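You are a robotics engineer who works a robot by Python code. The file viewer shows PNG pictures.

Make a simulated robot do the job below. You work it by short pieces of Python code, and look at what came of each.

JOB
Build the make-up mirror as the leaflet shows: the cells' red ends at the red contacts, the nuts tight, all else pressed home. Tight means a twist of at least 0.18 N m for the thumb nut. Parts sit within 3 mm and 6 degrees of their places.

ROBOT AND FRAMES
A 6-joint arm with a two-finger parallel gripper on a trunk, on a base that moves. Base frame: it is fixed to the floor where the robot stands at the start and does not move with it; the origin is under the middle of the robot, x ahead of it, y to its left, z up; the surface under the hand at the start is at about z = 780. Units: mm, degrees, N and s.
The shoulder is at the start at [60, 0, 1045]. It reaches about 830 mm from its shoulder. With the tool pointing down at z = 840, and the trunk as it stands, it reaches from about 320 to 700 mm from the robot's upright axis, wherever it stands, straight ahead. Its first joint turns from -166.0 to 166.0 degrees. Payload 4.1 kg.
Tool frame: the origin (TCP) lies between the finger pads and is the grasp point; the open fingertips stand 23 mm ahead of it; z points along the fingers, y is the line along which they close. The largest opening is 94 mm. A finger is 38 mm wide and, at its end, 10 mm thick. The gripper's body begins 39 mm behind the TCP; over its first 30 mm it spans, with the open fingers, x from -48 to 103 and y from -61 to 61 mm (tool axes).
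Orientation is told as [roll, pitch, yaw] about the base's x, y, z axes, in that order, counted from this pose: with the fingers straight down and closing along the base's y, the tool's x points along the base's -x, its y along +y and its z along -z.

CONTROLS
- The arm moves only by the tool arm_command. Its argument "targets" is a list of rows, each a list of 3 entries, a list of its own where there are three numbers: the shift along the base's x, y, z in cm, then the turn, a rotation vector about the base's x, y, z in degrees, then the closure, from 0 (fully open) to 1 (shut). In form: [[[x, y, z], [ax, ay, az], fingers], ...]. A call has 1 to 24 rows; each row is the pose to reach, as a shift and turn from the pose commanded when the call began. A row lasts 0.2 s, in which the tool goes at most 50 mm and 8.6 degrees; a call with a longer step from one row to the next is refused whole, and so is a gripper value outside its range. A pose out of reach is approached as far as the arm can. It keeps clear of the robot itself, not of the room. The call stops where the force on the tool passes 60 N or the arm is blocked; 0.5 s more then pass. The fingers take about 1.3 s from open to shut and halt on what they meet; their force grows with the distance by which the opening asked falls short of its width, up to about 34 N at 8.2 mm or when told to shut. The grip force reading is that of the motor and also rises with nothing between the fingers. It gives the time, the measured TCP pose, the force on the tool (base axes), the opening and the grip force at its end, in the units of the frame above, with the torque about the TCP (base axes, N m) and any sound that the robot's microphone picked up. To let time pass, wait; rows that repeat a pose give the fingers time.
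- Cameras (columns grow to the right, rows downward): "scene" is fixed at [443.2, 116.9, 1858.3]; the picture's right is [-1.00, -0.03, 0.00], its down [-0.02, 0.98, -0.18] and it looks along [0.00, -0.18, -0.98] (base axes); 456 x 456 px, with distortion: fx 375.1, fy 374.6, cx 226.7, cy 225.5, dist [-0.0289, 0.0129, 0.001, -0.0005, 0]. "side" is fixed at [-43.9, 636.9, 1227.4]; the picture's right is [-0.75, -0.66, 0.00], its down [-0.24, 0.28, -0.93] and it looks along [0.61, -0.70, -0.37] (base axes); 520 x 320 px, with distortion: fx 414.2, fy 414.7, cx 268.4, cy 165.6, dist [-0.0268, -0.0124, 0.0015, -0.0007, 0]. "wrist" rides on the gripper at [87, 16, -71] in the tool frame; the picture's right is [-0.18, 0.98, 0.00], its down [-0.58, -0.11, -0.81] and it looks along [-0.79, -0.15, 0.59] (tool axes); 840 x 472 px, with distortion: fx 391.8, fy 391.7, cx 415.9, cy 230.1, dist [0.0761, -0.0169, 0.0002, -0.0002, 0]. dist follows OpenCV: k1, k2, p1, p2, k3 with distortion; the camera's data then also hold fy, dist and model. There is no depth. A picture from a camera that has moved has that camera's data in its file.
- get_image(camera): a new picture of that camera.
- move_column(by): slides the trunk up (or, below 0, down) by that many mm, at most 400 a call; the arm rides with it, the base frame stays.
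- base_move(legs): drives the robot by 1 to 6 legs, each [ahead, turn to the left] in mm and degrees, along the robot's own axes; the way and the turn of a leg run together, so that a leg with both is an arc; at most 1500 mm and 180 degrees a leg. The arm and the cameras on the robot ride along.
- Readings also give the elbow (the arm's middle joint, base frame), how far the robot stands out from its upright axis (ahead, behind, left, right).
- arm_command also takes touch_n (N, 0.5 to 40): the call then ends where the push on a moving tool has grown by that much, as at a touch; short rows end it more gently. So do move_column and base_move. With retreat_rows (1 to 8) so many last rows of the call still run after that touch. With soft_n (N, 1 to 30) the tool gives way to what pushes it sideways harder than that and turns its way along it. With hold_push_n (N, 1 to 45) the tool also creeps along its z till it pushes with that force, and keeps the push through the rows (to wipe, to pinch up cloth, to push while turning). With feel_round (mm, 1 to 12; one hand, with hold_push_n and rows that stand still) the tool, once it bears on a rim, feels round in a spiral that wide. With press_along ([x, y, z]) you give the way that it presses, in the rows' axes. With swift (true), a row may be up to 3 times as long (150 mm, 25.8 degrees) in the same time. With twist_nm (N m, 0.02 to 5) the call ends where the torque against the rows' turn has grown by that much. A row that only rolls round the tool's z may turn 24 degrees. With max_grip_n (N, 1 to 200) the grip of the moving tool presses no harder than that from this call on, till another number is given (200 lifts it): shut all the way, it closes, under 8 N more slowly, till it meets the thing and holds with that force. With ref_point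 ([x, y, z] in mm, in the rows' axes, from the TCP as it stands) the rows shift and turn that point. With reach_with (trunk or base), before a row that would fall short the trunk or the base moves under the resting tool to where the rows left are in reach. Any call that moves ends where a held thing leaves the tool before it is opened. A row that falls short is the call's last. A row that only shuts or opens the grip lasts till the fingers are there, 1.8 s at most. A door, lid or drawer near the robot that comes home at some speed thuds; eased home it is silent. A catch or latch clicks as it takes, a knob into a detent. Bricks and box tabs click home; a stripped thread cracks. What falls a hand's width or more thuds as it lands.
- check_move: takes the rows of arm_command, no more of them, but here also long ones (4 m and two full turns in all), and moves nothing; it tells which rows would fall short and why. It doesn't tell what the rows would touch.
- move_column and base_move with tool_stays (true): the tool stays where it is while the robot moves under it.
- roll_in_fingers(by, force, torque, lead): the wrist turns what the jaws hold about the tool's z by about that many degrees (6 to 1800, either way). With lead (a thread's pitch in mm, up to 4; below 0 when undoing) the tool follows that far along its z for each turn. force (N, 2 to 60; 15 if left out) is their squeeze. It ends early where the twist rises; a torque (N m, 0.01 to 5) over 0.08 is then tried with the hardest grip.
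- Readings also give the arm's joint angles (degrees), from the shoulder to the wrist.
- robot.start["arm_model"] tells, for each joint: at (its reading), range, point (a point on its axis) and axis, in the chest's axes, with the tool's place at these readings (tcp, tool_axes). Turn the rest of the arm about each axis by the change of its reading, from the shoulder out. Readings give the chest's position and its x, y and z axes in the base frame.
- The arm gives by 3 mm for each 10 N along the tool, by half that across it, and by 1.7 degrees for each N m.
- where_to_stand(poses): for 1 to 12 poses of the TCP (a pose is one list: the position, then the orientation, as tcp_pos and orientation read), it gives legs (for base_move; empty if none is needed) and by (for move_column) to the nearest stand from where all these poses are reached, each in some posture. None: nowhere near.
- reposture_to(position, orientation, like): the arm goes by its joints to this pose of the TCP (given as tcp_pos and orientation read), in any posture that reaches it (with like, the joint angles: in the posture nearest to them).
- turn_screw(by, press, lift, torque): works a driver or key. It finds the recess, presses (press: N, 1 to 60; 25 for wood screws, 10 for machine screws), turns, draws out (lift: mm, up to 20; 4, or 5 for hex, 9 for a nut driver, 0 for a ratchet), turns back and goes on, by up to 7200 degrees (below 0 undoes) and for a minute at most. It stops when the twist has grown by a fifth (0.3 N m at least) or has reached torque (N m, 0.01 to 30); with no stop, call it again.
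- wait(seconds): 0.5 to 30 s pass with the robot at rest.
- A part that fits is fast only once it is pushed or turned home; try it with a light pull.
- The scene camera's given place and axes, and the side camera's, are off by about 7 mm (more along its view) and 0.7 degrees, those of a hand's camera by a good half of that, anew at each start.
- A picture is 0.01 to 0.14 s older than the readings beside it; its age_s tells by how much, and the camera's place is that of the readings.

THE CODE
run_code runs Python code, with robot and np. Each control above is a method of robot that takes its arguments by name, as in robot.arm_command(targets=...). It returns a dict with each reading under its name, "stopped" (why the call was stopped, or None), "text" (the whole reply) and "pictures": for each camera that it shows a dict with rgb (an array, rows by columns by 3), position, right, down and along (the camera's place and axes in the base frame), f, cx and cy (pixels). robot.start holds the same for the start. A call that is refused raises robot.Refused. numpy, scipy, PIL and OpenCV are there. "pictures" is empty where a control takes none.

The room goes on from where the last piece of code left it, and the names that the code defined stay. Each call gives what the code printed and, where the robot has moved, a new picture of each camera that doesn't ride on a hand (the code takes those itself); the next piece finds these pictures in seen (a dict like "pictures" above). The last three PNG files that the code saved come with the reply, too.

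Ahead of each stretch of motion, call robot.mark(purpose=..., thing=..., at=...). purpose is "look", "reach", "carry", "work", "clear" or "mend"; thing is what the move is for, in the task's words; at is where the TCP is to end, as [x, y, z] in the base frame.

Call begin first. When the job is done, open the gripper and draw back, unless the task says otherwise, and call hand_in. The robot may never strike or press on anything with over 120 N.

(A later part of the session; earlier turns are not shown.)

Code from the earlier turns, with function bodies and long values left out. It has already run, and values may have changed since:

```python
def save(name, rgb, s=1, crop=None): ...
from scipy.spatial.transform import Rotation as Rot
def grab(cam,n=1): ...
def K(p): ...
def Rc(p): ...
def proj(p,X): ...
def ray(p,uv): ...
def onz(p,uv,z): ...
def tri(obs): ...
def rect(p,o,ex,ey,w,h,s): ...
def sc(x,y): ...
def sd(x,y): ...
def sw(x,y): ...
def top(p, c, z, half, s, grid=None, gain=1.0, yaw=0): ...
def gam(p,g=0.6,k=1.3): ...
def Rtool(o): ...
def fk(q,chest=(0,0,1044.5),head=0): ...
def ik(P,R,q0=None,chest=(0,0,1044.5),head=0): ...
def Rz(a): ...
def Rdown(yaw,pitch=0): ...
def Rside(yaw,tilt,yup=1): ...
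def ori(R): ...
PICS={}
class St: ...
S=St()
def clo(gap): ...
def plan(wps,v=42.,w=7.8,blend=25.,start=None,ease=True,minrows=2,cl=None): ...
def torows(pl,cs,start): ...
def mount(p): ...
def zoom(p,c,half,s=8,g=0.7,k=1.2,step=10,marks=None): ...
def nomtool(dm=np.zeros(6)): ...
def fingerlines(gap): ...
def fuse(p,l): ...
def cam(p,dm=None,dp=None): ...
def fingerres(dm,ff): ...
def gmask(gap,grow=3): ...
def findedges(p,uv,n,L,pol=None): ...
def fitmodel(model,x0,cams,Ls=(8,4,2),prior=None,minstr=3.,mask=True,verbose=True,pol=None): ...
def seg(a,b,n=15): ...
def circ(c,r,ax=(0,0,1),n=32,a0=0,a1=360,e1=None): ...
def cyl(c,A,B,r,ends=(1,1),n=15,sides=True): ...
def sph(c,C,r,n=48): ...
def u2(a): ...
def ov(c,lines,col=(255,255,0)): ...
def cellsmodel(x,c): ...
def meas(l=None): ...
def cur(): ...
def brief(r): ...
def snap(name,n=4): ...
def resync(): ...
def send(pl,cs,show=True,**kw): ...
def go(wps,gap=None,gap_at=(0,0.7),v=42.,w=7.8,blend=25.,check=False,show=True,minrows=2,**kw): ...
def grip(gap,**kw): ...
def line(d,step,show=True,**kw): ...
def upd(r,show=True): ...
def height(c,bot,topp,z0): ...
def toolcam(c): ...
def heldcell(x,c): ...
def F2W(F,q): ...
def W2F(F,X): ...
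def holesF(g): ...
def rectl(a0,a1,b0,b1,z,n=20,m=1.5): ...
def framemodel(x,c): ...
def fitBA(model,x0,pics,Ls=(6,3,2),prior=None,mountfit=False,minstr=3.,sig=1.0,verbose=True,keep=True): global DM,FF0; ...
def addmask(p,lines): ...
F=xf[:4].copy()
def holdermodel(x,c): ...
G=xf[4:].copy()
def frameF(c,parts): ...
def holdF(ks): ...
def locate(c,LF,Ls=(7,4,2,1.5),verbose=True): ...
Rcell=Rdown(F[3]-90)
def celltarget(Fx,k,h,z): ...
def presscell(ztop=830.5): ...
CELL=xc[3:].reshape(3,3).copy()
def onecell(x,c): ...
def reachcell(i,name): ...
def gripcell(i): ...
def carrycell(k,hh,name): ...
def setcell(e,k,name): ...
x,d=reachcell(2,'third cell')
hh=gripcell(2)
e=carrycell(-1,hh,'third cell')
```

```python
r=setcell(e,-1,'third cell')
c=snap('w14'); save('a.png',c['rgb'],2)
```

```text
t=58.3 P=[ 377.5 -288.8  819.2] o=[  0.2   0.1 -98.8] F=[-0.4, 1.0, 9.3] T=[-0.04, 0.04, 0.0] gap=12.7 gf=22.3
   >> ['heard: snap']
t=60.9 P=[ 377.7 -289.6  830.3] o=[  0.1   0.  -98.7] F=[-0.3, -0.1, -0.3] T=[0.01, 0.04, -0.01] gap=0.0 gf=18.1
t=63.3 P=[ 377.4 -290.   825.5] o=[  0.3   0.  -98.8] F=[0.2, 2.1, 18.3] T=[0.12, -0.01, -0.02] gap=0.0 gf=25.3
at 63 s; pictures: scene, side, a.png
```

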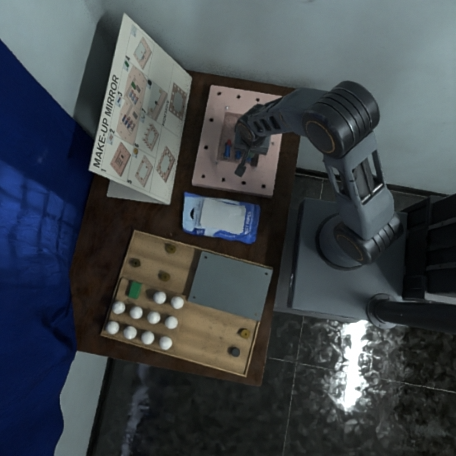

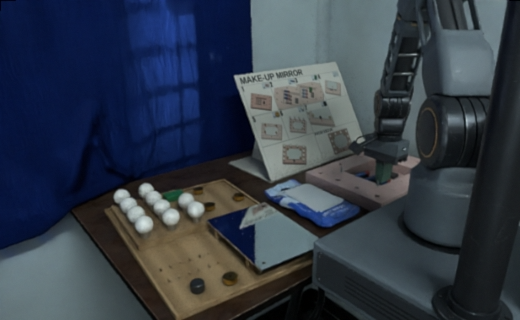

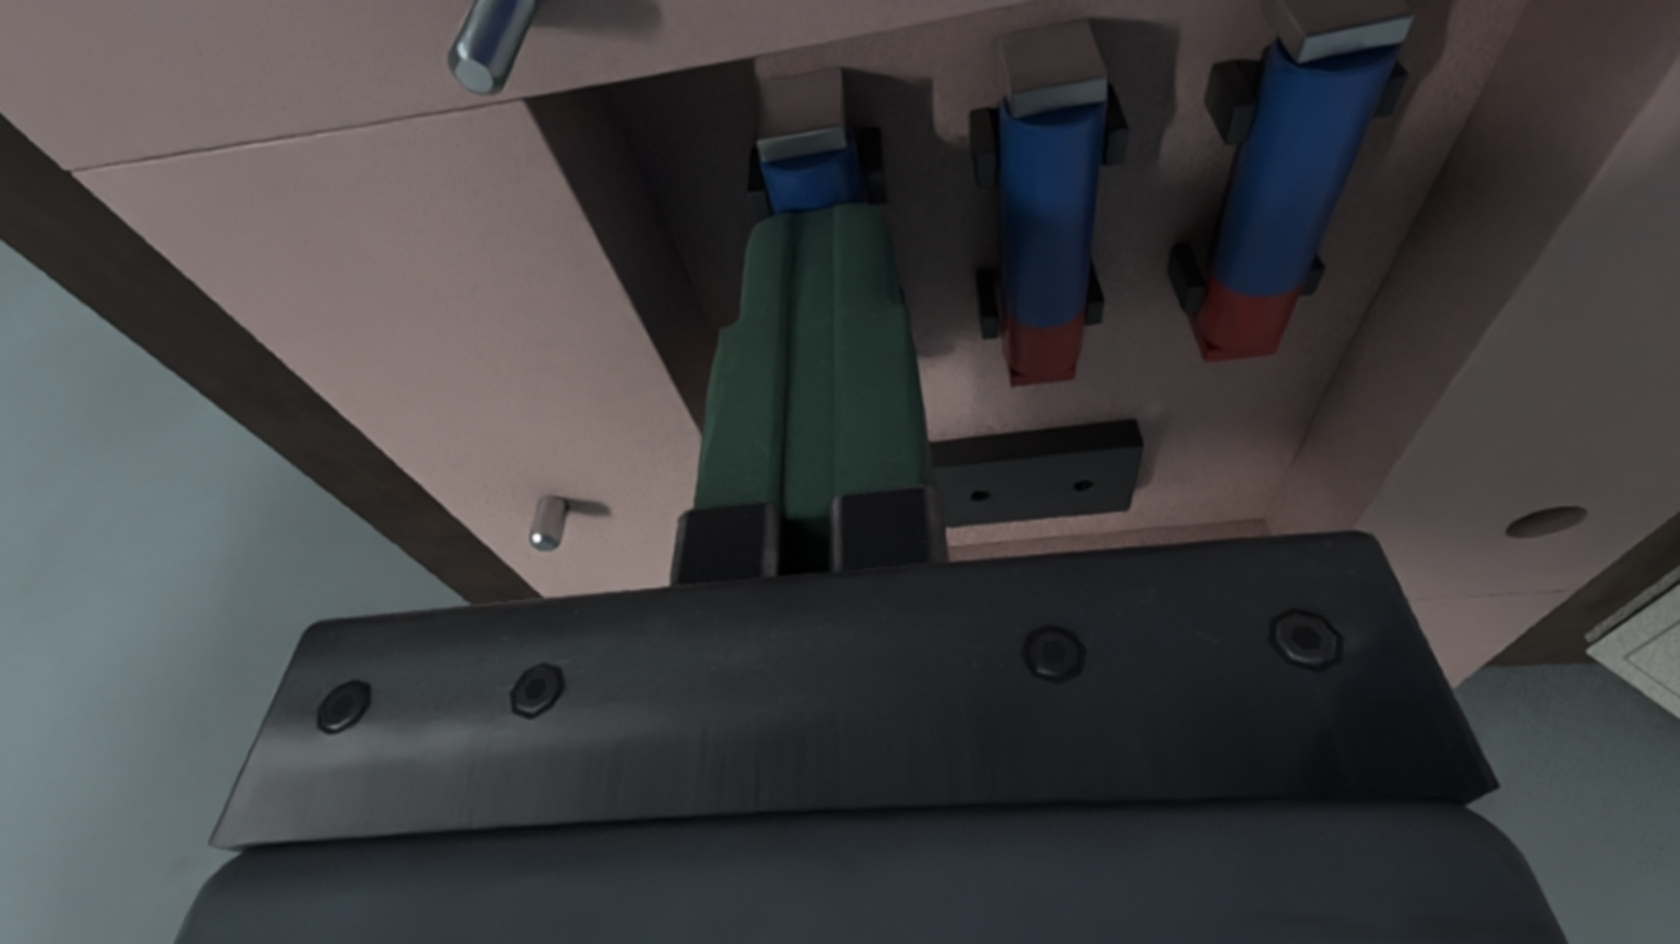

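```python
c14=cam(PICS['w14']); cm1=cam(PICS['cp-1']); c0_=cam(PICS['cp0'])
for c,nm in ((c14,'w14'),(cm1,'cp-1'),(c0_,'cp0')):
    if nm=='w14': PICS[nm]['mask']=gmask(0.)
for z in (-18,-20,-22):
    print(z,[W2F(F,onz(c14,sw(*q),F[2]+z)).round(1) for q in [(980,495),(1083,485),(1142,446),(1129,511)]],W2F(F,onz(cm1,(535.5,227),F[2]+z)).round(1),W2F(F,onz(c0_,(421.7,235),F[2]+z)).round(1))
print(W2F(F,onz(c14,sw(1137,420),F[2]-26)).round(1))
c0=cam(PICS['w0']); c1=cam(PICS['w1']); c2=cam(PICS['w2'])
save('a.png',np.hstack([zoom(c0,(520,150),(45,35),9),zoom(c1,(635,52),(45,35),9)]))
save('b.png',np.hstack([zoom(c14,(520,235),(60,35),7,g=.5),zoom(cm1,(530,230),(60,35),7,g=.5)]))
save('c.png',zoom(c1,(45,335),(45,60),8))
```

```text
-18 [array([-12.1, -41.9, -18. ]), array([ 12. , -42.2, -18. ]), array([ 23.6, -28.8, -18. ]), array([ 23.9, -56.2, -18. ])] [ 11.2 -41.5 -18. ] [-11.9 -42.3 -18. ]
-20 [array([-12., -45., -20.]), array([ 12.6, -45.3, -20. ]), array([ 24.4, -31.6, -20. ]), array([ 24.7, -59.6, -20. ])] [ 11.7 -44.3 -20. ] [-12.3 -45.1 -20. ]
-22 [array([-11.8, -48.1, -22. ]), array([ 13.2, -48.4, -22. ]), array([ 25.2, -34.5, -22. ]), array([ 25.5, -62.9, -22. ])] [ 12.2 -47.1 -22. ] [-12.8 -47.9 -22. ]
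[ 24.4 -29.7 -26. ]
at 63 s; pictures: a.png, b.png, c.png
```

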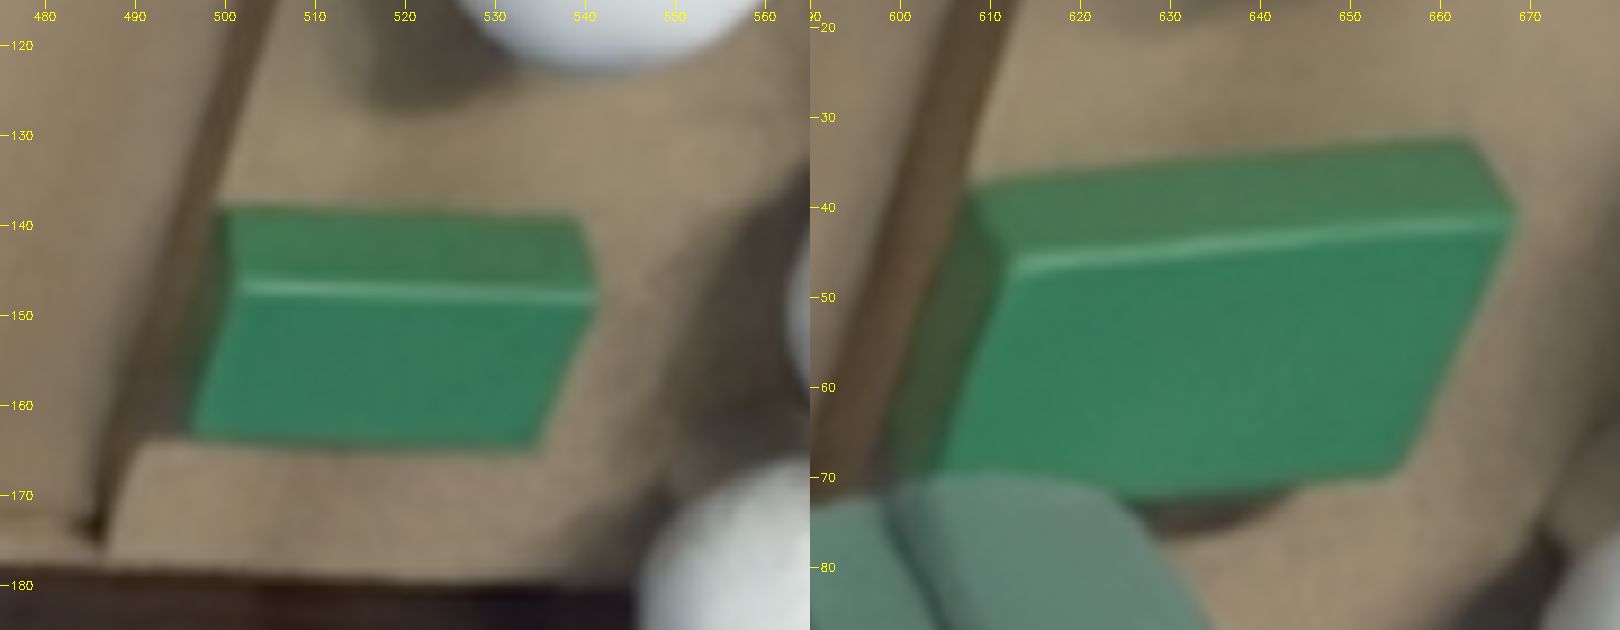

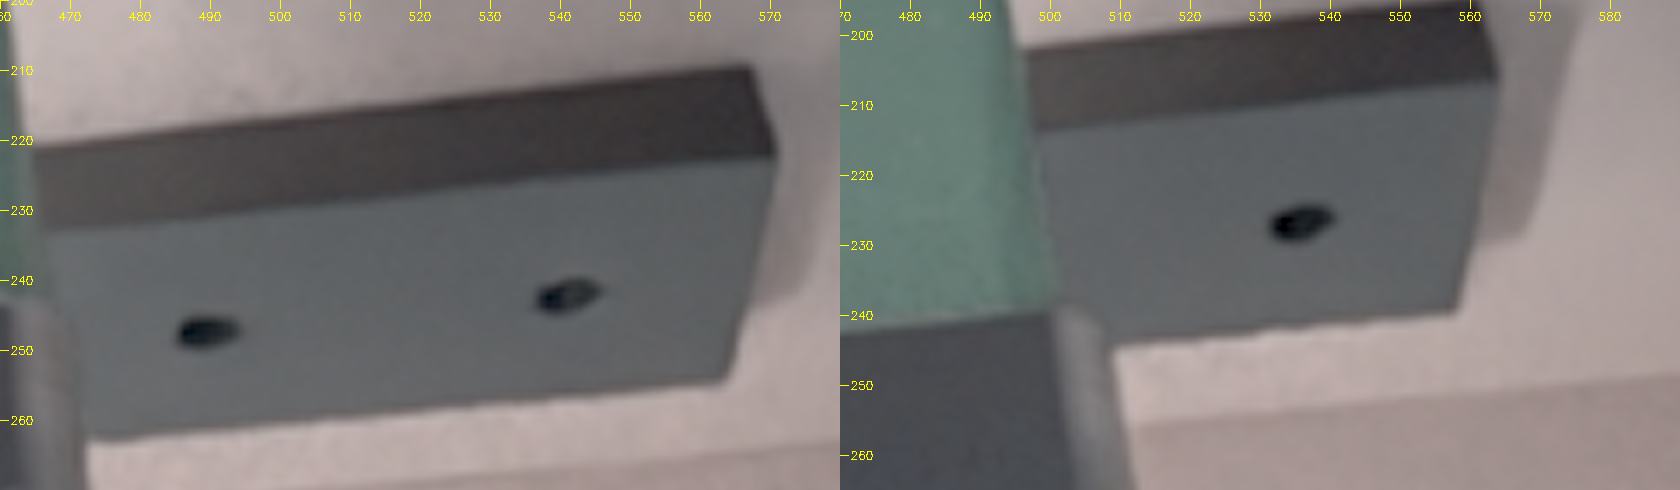

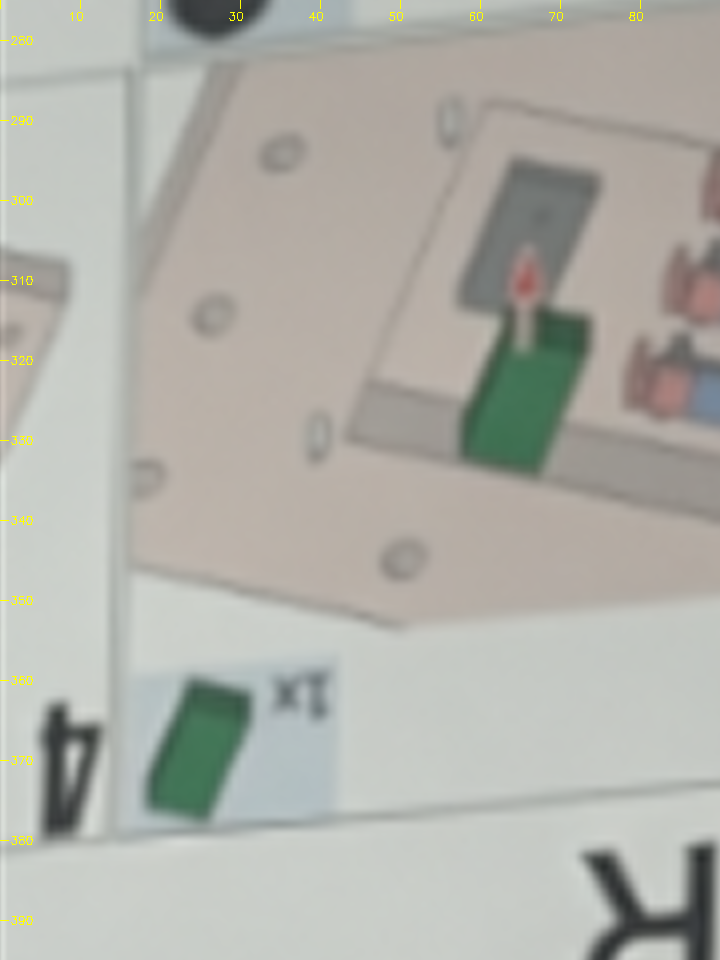

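```python
def boxedges(c,C,R,hs,m=1.2,n=10):
    """visible edges of a box"""
    C=np.array(C,float); hs=np.array(hs,float); v=R.T@(c['position']-C); L=[]
    for ax in range(3):
        o=[i for i in range(3) if i!=ax]
        for s1 in (-1,1):
            for s2 in (-1,1):
                vis=(s1*v[o[0]]>hs[o[0]]) or (s2*v[o[1]]>hs[o[1]])
                a=np.zeros(3); a[o[0]]=s1*hs[o[0]]; a[o[1]]=s2*hs[o[1]]; b=a.copy(); a[ax]=-hs[ax]+m; b[ax]=hs[ax]-m
                L.append((vis,seg(C+R@a,C+R@b,n),(s1*v[o[0]]>hs[o[0]]) != (s2*v[o[1]]>hs[o[1]])))
    return L
class Box:
    def __init__(s,fn,sil=True): s.fn=fn; s.vis={}; s.sil=sil
    def __call__(s,x,c):
        E=boxedges(c,*s.fn(x)); k=id(c['f32'])
        if k not in s.vis: s.vis[k]=[e[2] if s.sil else e[0] for e in E]
        return [e[1] for e,v in zip(E,s.vis[k]) if v]
print(tri([(c0,(501.5,146.7)),(c1,(613,46.5))]),tri([(c0,(541.5,148)),(c1,(668.7,41))]),tri([(c0,(534.5,165.3)),(c1,(655.5,69.5))]),tri([(c0,(539.3,139)),(c1,(663.3,32.3))]))
bm=Box(lambda x:(x[:3],Rz(x[3]),x[4:7]))
xb=fitmodel(bm,[688,123,803,-14.4,12,22,6],[c0,c1],Ls=(6,3,2,1.5))
def socketF(x):
    return rectl(-x[2],x[2],x[0]-x[3],x[0]+x[3],x[1],14,1)+[circ((s*12,x[0],x[1]),x[4],n=10) for s in (-1,1)]
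xs=fitmodel(lambda x,c:[F2W(F,l) for l in socketF(x)],[-43.5,-19,24,14,1.9],[c14,cm1],Ls=(3,2,1.5),prior=lambda x:[(x[2]-24)*3])
# bulbs: grid in the tray
bp={}
for nm,c,qs in (('w0',c0,[(1133,96),(1272,102),(1412,108),(1089,205),(1338,212),(1122,365)]),('w1',c1,[(1467,54),(1630,44),(1394,175),(1539,163)]),('w2',c2,[(1108,409),(1283,391),(1241,478)])):
    for q in qs:
        X=onz(c,sw(*q),828); x=fitmodel(lambda x,c:sph(c,[x[0],x[1],828],x[2]),[X[0],X[1],16],[c],Ls=(5,2),verbose=False); print(nm,x.round(2),fitmodel.n)
save('a.png',np.hstack([zoom(c0,(520,150),(45,35),9,marks=[ov(c0,bm(xb,c0))]),zoom(c1,(635,52),(45,35),9,marks=[ov(c1,bm(xb,c1))])]))
```

```text
(array([677.37204257, 106.3945935 , 818.27752608]), [array([0.2, 0.2]), array([-0.2, -0.2])]) (array([688.2556718 , 147.12976056, 817.14543861]), [array([0.1, 0.1]), array([-0.2, -0.2])]) (array([711.10009239, 141.16186625, 818.27274755]), [array([0., 0.]), array([-0., -0.])]) (array([688.70419331, 147.57073982, 803.19018206]), [array([0.3, 0.3]), array([-0.5, -0.4])])
fit [692.36 128.17 793.19 -14.05  16.28  28.48  -2.43] n [20, 13] med 0.11
fit [-42.45 -18.24  24.02  13.73   2.09] n [49, 7] med 0.09
w0 [575.55 154.75  17.06] [42]
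w0 [589.15 207.62  17.09] [32]
w0 [602.99 260.71  17.07] [45]
w0 [623.6  142.49  16.87] [35]
w0 [650.99 248.78  16.73] [20]
w0 [733.91 170.16  16.48] [20]
w1 [685.31 183.34  17.07] [32]
w1 [699.12 235.99  17.02] [16]
w1 [733.35 171.09  17.  ] [37]
w1 [746.9  224.17  17.02] [32]
w2 [587.86 209.1   16.61] [23]
w2 [601.42 261.45  16.98] [35]
w2 [649.92 249.35  16.76] [22]
at 63 s; pictures: a.png
```

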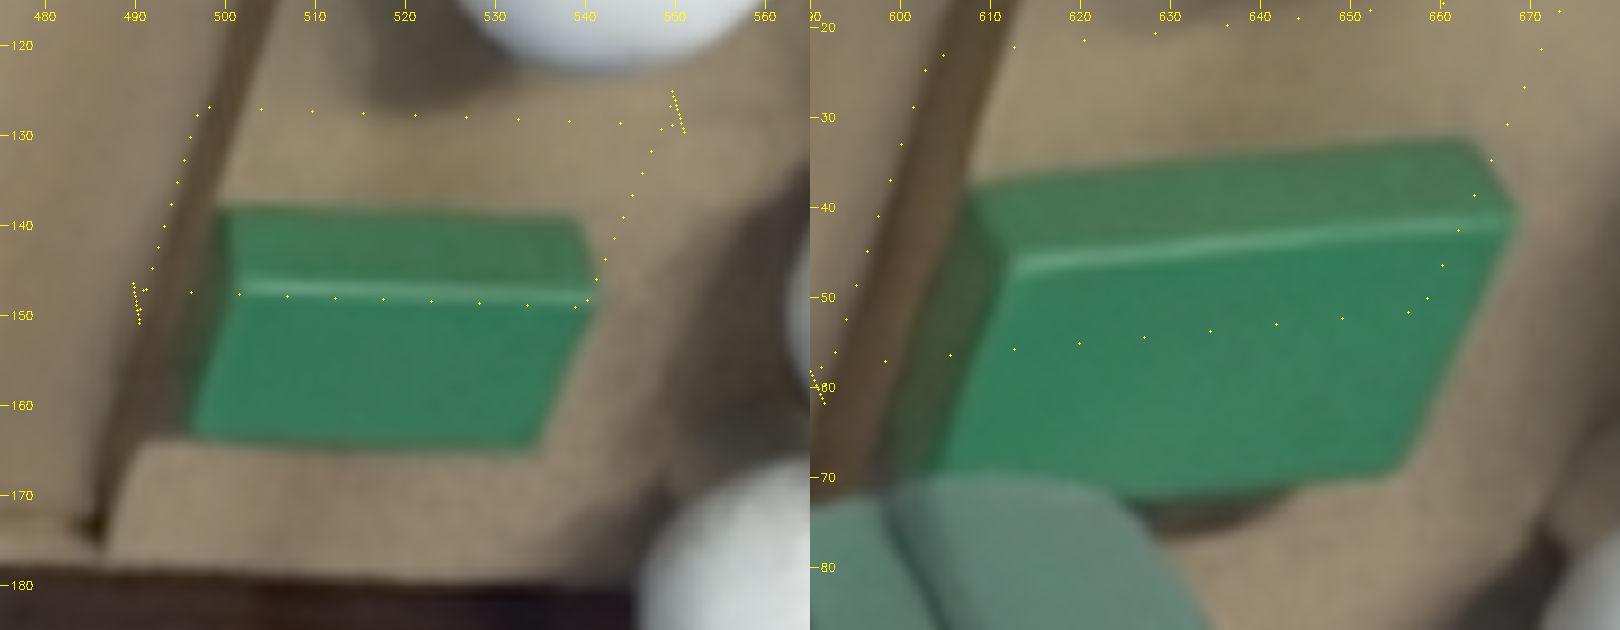

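```python
bm=Box(lambda x:(x[:3],Rz(x[3]),x[4:7]))
xb=fitmodel(bm,[694.3,123.8,811,-14.4,12,21,7],[c0,c1],Ls=(2.5,2,1.5),prior=lambda x:[(x[2]-811)*.5])
def bulbgrid(x,c=None):
    return np.array([np.array(x[:3])+u2(x[3])*i*x[4]+u2(x[3]+90)*j*x[5] for j in range(3) for i in range(4) if not (j==0 and i>1)])
xg=fitmodel(lambda x,c:[l for C in bulbgrid(x) for l in sph(c,C,x[6],24)],[575.5,154.7,828,-14.3,50,55,17],[c0,c1,c2],Ls=(3,2,1.5))
BULB=bulbgrid(xg); print(BULB.round(1))
Rb=Rdown(xb[3]-90); robot.mark(purpose='reach',thing='green board',at=[xb[0],xb[1],830.5])
wp=[(np.r_[S.P[:2],890],S.R),((480,-160,925),Rdown(-100)),((xb[0]-20,xb[1]-15,915),Rb),((xb[0],xb[1],895),Rb),((xb[0],xb[1],862),Rb)]
go(wp,gap=36,check=True)
go(wp,gap=36,gap_at=(0.15,0.7),v=44)
c=snap('b0'); bm=Box(lambda x:(x[:3],Rz(x[3]),x[4:7]))
save('a.png',zoom(c,(420,150),(300,150),3,step=20,marks=[ov(c,bm(xb,c))]))
```

```text
fit [694.41 123.28 811.12 -14.07  12.48  21.45   7.01] n [37, 41] med 0.11
fit [576.91 155.21 826.28 -14.26  49.68  54.99  17.18] n [76, 47, 52] med 0.18
[[576.9 155.2 826.3]
 [625.1 143.  826.3]
 [590.5 208.5 826.3]
 [638.6 196.3 826.3]
 [686.7 184.  826.3]
 [734.9 171.8 826.3]
 [604.  261.8 826.3]
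 [652.2 249.6 826.3]
 [700.3 237.3 826.3]
 [748.4 225.1 826.3]]
17 rows: every row is in reach
t=67.0 P=[694.8 123.2 862.3] o=[  -0.3   -0.2 -104. ] F=[0.6, -0.7, 0.5] T=[0.02, -0.01, 0.03] gap=36.4 gf=0.1
at 67 s; pictures: scene, side, a.png
```

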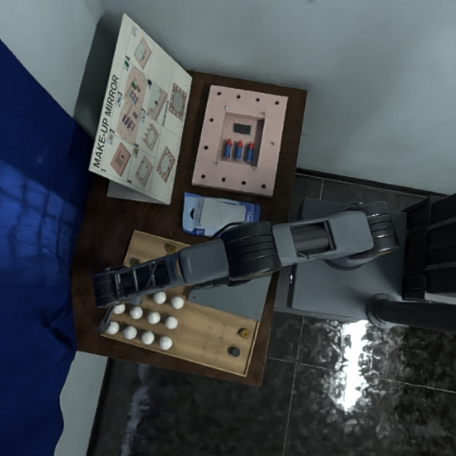

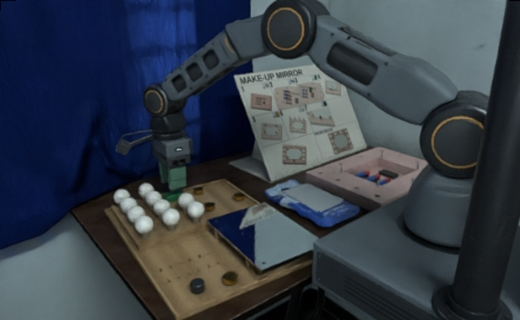

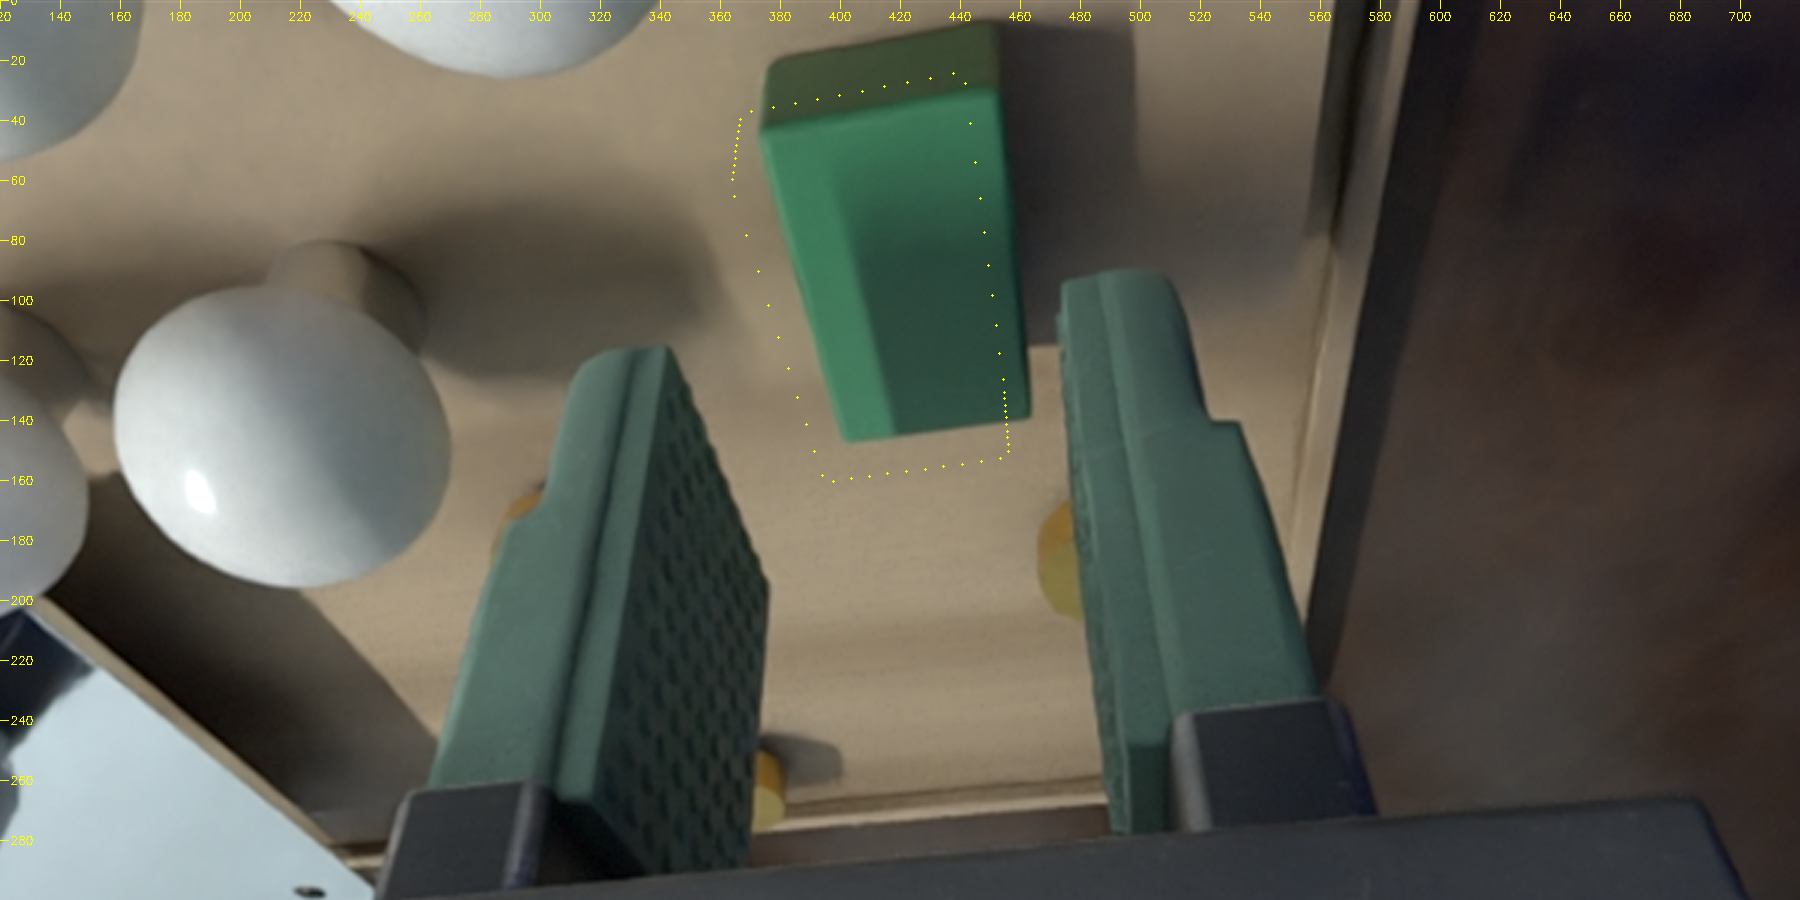

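```python
cb=c
for a,b,d in [((501.5,146.7),(613,46.5),(402,147.5)),((541.5,148),(668.7,41),(373.5,44)),((534.5,165.3),(655.5,69.5),(452.5,30.5))]: print(tri([(c0,a),(c1,b),(cb,d)]))
bm=Box(lambda x:(x[:3],Rz(x[3]),x[4:7]))
def both(x,c): return bm(x[:7],c)+[l for C in bulbgrid(x[7:]) for l in sph(c,C,x[13],24)]
xb1=fitmodel(bm,[697,125,808,-14.2,12.3,21.4,7],[cb],Ls=(10,5,2),prior=lambda x:(x[[2,4,5,6]]-[808,12.3,21.4,7])*3)
xx=fitBA(both,np.r_[xb1,578.5,155.7,824,-14.26,50,55,17.3],[PICS[k] for k in ('b0','w0','w1','w2')],Ls=(6,3,2,1.5))
cb=cam(PICS['b0'])
save('a.png',zoom(cb,(300,110),(300,110),3,step=20,marks=[ov(cb,both(xx,cb))]))
```

```text
(array([680.94861066, 107.27361243, 814.00040841]), [array([ 0.5, -0.2]), array([-0.9,  0.7]), array([-0.5,  0.1])])
(array([691.47973968, 148.47239404, 813.35048324]), [array([ 0.6, -0.2]), array([-0.8,  0.5]), array([-0.1,  0.5])])
(array([715.37737835, 142.5902453 , 813.77891877]), [array([ 0.4, -0.3]), array([-0.7,  0.8]), array([-0.8,  0.1])])
fit [698.81 125.91 808.   -13.95  12.51  20.79   8.08] n [41] med 0.12
BA [698.3  124.52 806.3  -14.31  12.73  21.82   7.07 576.99 155.82 825.53
 -14.39  49.96  55.05  17.3 ] n [74, 119, 85, 66] med 0.12
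   dp [-0.2  -0.12 -0.09 -0.   -0.01 -0.01]
   dp [-0.09  0.22 -0.06  0.02  0.02  0.03]
   dp [ 0.28 -0.33  0.13 -0.03 -0.04 -0.04]
   dp [ 0.01  0.23  0.02  0.01 -0.    0.03]
at 67 s; pictures: a.png
```

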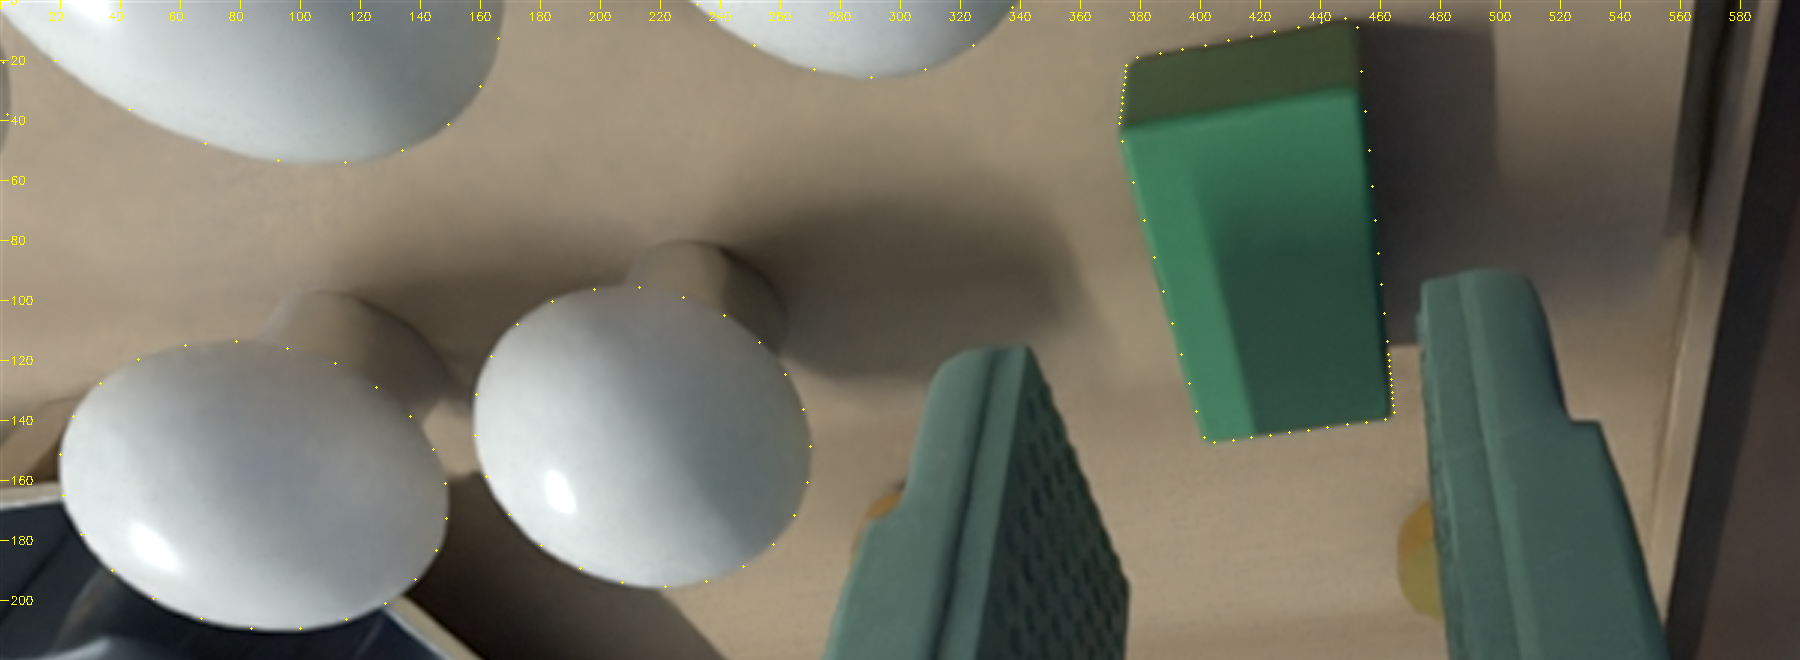

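```python
xb=xx[:7].copy(); xg=xx[7:].copy(); BULB=bulbgrid(xg)
Rb=Rdown(xb[3]-90); P=np.array([xb[0],xb[1],825.5])
pl=plan([(P+[0,0,16],Rb),(P,Rb)],v=11,blend=4); pl+=[pl[-1]]
send(pl,[S.c]*(len(pl)-1)+[1.0],max_grip_n=25)
c=snap('b1'); t=toolcam(c)
def Rin(x): return Rot.from_rotvec(np.radians(x)).as_matrix()
def heldboard(): return Box(lambda x:(x[:3],Rin(x[3:6]),[xb[5],xb[4],xb[6]]),sil=False)
hb0=np.r_[c['Rt'].T@(xb[:3]-c['Pt']),0,0,0]; print(hb0.round(2))
m=heldboard(); hb=fitmodel(m,hb0,[t],Ls=(5,3,2),prior=lambda x:np.r_[(x[2]-hb0[2])*1,x[3:]*1])
save('a.png',zoom(c,(410,160),(130,120),4,step=20,marks=[ov(t,m(hb,t))]))
```

```text
t=69.6 P=[698.  124.5 825.1] o=[-1.000e-01 -2.000e-01 -1.044e+02] F=[0.7, 0.1, -0.7] T=[0.0, 0.0, 0.01] gap=25.0 gf=20.0
[-0.23 -0.61 19.05  0.    0.    0.  ]
fit [-0.33 -0.41 18.96 -0.06 -0.19  0.08] n [22] med 0.10
at 70 s; pictures: scene, side, a.png
```

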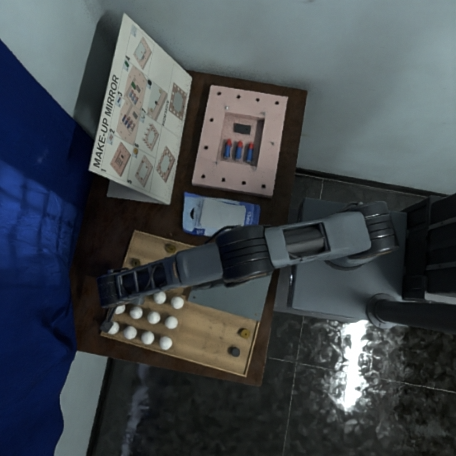

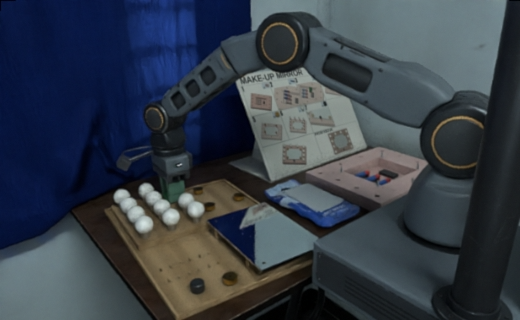

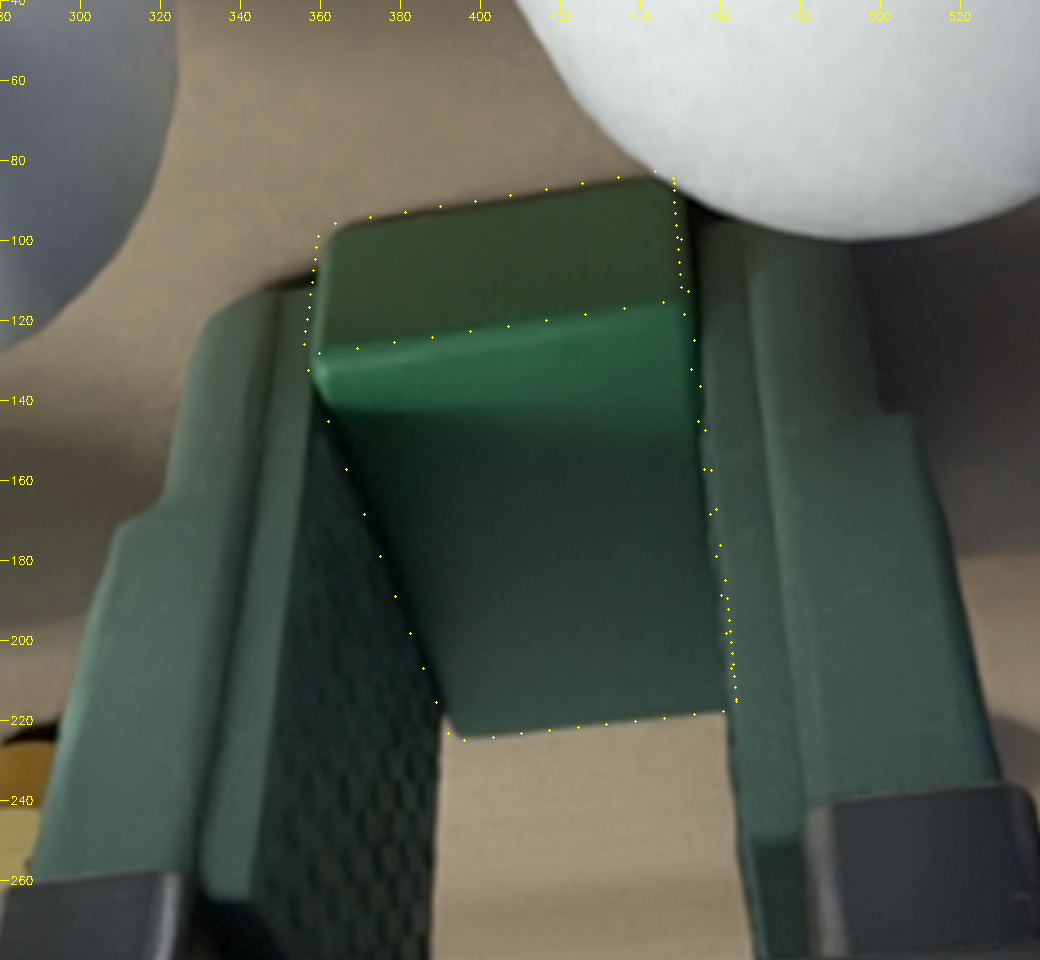

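```python
Rs=Rdown(F[3]); T=F2W(F,[0,-43,0]); T[2]=872
robot.mark(purpose='carry',thing='green board',at=[T[0],T[1],818])
P0=S.P.copy()
wp=[(P0+[0,0,22],S.R),(P0+[0,0,70],S.R),((560,-60,915),Rdown(-68)),((T[0]+10,T[1]+45,900),Rdown(-14)),(T,Rs)]
go(wp,check=True)
go(wp,v=38,blend=18)
c=snap('b2'); t=toolcam(c); m=heldboard(); hb=fitmodel(m,hb,[t],Ls=(3,2),prior=lambda x:np.r_[(x[2]-hb0[2])*1,x[3:]*1])
save('a.png',c['rgb'],2)
```

```text
17 rows: every row is in reach
t=74.0 P=[ 398.5 -372.7  871.8] o=[-0.   0.  -9.1] F=[0.2, 0.1, -0.2] T=[-0.01, 0.05, -0.02] gap=25.0 gf=20.4
fit [-1.770e+00 -1.600e-01  2.011e+01  1.000e-02 -8.400e-01 -0.000e+00] n [26] med 0.13
at 74 s; pictures: scene, side, a.png
```

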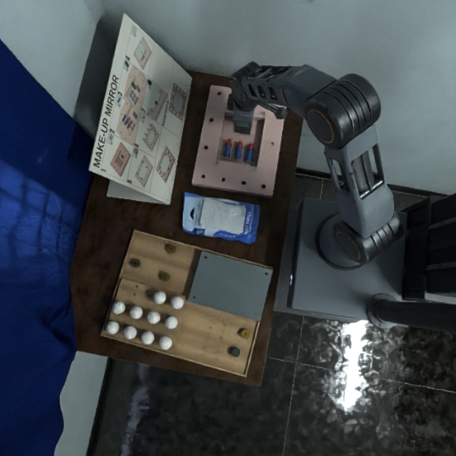

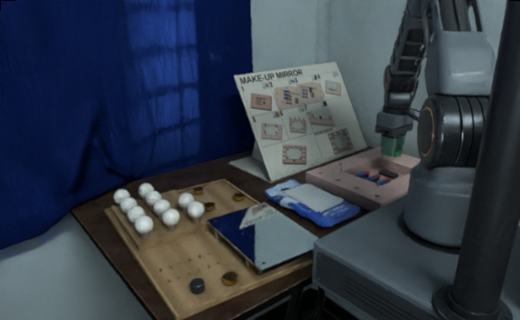

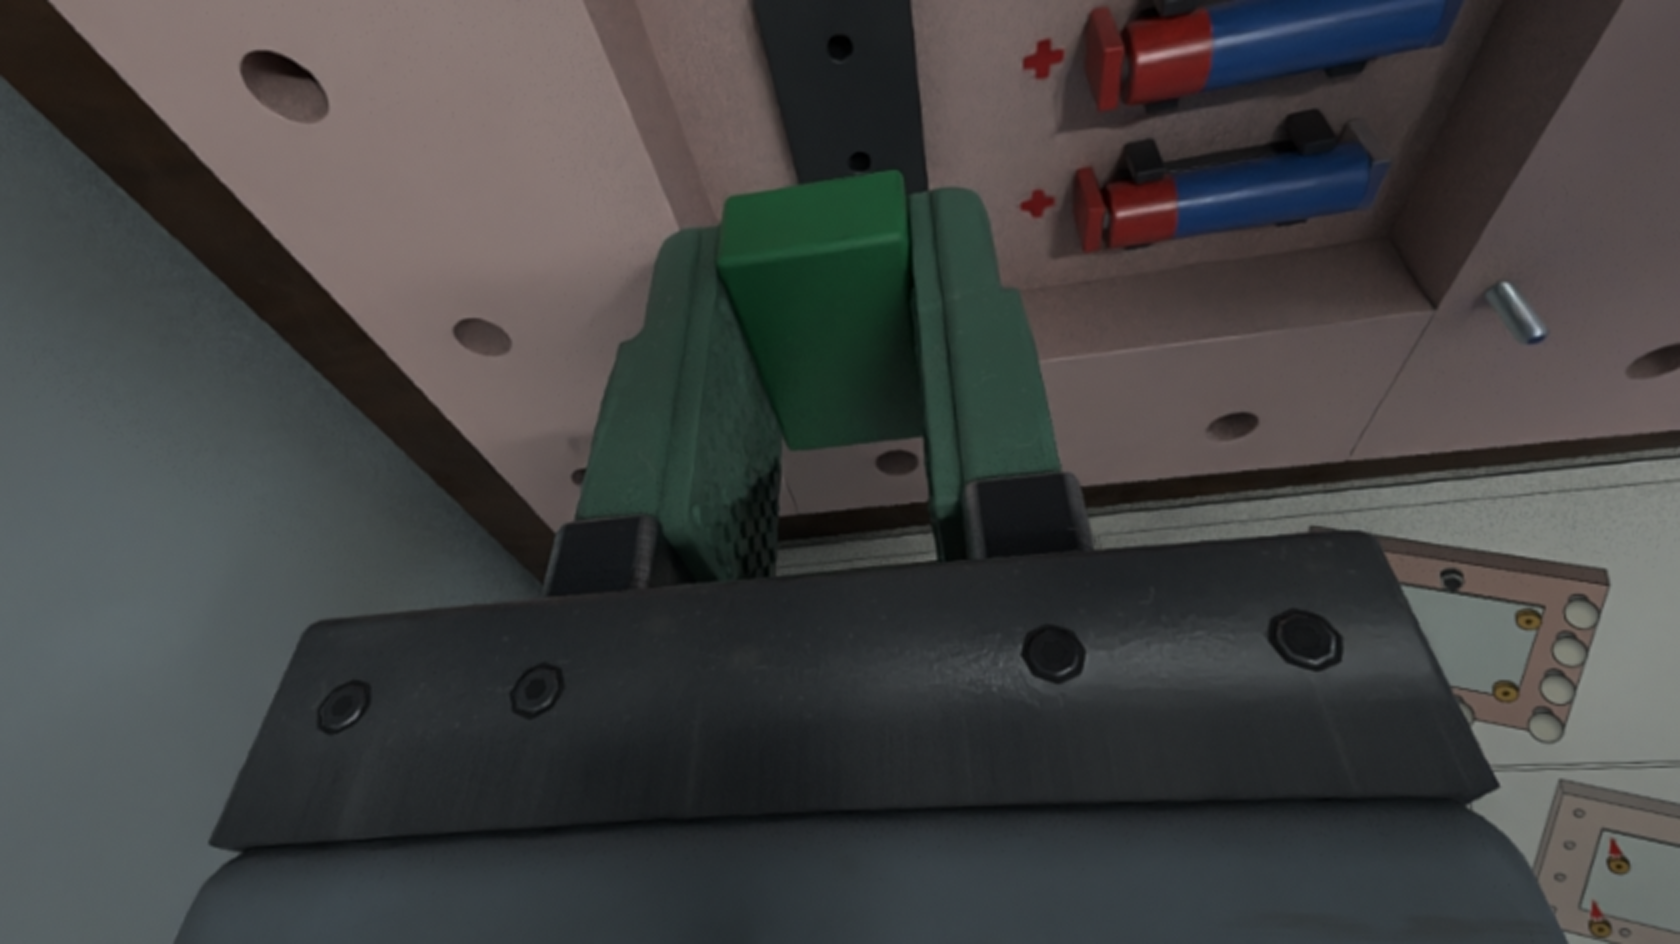

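```python
cb2=cam(PICS['b2'])
addmask(PICS['b2'],[e[1] for e in boxedges(t,hb[:3],np.eye(3),[22,13,7.5],m=0)])
def allframe(x,c):
    F_=x[:4]; rh,ca,cb_=x[4:7]
    L=[circ(q,rh,n=20) for q in holesF([90,135,98,45])]+rectl(-120,120,-160,160,0,40)+rectl(-ca,ca,-cb_,cb_,0,25)+socketF(x[7:12])
    return [F2W(F_,l) for l in L]
keys=('w8','w9','w10','cp0','cp-1','w14','b2','w0','w2','w1')
xa=fitBA(allframe,np.r_[F,G[4],G[7],G[8],-43,-18.6,24,14,2],[PICS[k] for k in keys],Ls=(4,2,1.5),mountfit=True)
F=xa[:4].copy(); G[4],G[7],G[8]=xa[4:7]; xs=xa[7:12].copy()
c=cam(PICS['b2']); t=toolcam(c); t['mask']=gmask(25.)
m=Box(lambda x:(x[:3],Rin(x[3:6]),[x[6],x[7],7.0]),sil=False)
hb=fitmodel(m,[-0.8,-.2,19.2,0,0,0,21.8,12.8],[t],Ls=(3,2),prior=lambda x:np.r_[(x[2]-19.2)*10,x[3:6]*3,(x[7]-12.8)*3])
save('a.png',zoom(c,(410,120),(130,120),4,step=20,marks=[ov(t,m(hb,t)),ov(c,allframe(xa,c),(255,0,0))]))
```

```text
BA [ 406.14 -328.98  809.98   -8.9     6.22   62.15   78.99  -41.89  -17.98
   23.89   13.77    2.26] n [170, 105, 105, 92, 96, 110, 163, 43, 38, 19] med 0.11
   dp [-0.13 -0.08  0.04 -0.01 -0.03  0.03]
   dp [-0.46  0.34 -0.59  0.03  0.01 -0.  ]
   dp [-0.28  0.32  0.38 -0.02  0.03 -0.01]
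   dp [-0.36  0.1  -0.34  0.02  0.03 -0.03]
   dp [ 0.46 -0.59  0.15  0.03  0.02 -0.01]
   dp [ 0.01  0.07  0.05  0.03  0.03 -0.03]
   dp [ 0.24 -0.24  0.06 -0.03  0.    0.03]
   dp [ 0.08  0.13 -0.02  0.   -0.01  0.02]
   dp [ 0.15  0.01  0.14 -0.03 -0.01  0.03]
   dp [ 0.3  -0.07  0.14 -0.02 -0.03  0.03]
   DM [ 1.31 -0.39 -0.31  0.1  -0.22  0.02]
fit [-9.600e-01  1.400e-01  1.920e+01  1.000e-02 -6.000e-02 -1.000e-02
  2.173e+01  1.279e+01] n [25] med 0.12
at 74 s; pictures: a.png
```

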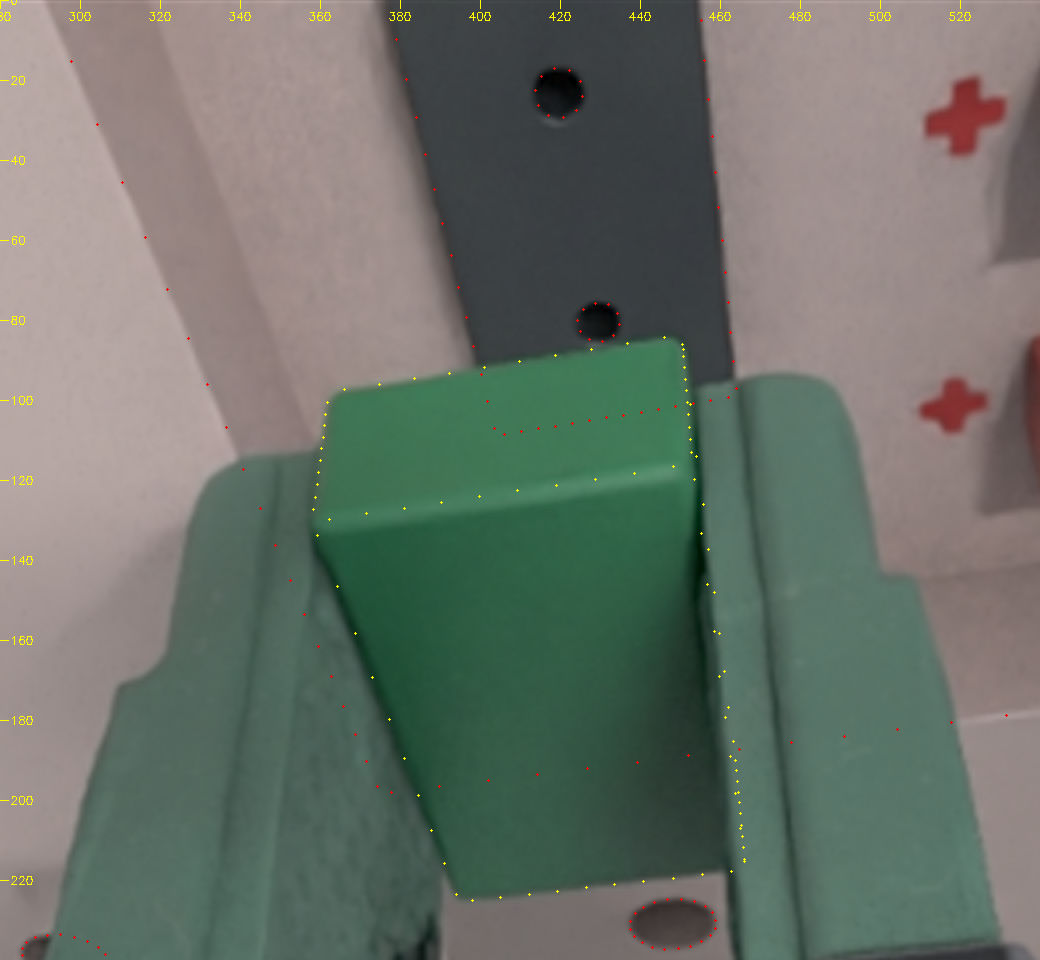

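```python
Rs=Rdown(F[3]); hbv=np.array([-0.8,0.1,0])
def boardtarget(Fx,z): X=F2W(Fx,[0,-42,0])-Rs@hbv; X[2]=z; return X
T=boardtarget(F,830); go([(T+[0,0,15],Rs),(T,Rs)],v=14,blend=5)
c=snap('b3'); addmask(PICS['b3'],[e[1] for e in boxedges(t,hb[:3],np.eye(3),[22,13,7.5],m=0)]); c=cam(PICS['b3'])
Fx=locate(c,frameF(c,'holes rim cav')+socketF(xs))
e=boardtarget(Fx,830)-c['Pt']; print('error',e.round(2),'cmd-meas',(S.P-c['Pt']).round(2),ori(c['Rt']).round(2))
save('a.png',zoom(c,(420,130),(400,130),2,step=40,g=.5,marks=[ov(c,locate.lines)]))
```

```text
t=75.3 P=[ 399.  -370.1  828.8] o=[-0.1 -0.  -9. ] F=[0.7, 0.2, -0.5] T=[0.04, 0.01, 0.0] gap=25.0 gf=20.7
fit [ 4.0724e+02 -3.2847e+02  8.1001e+02 -9.1400e+00  6.0000e-02  1.3000e-01] n [84] med 0.22
error [0.89 0.15 1.01] cmd-meas [-0.04 -0.39  1.01] [-0.09 -0.   -9.06]
at 75 s; pictures: scene, side, a.png
```

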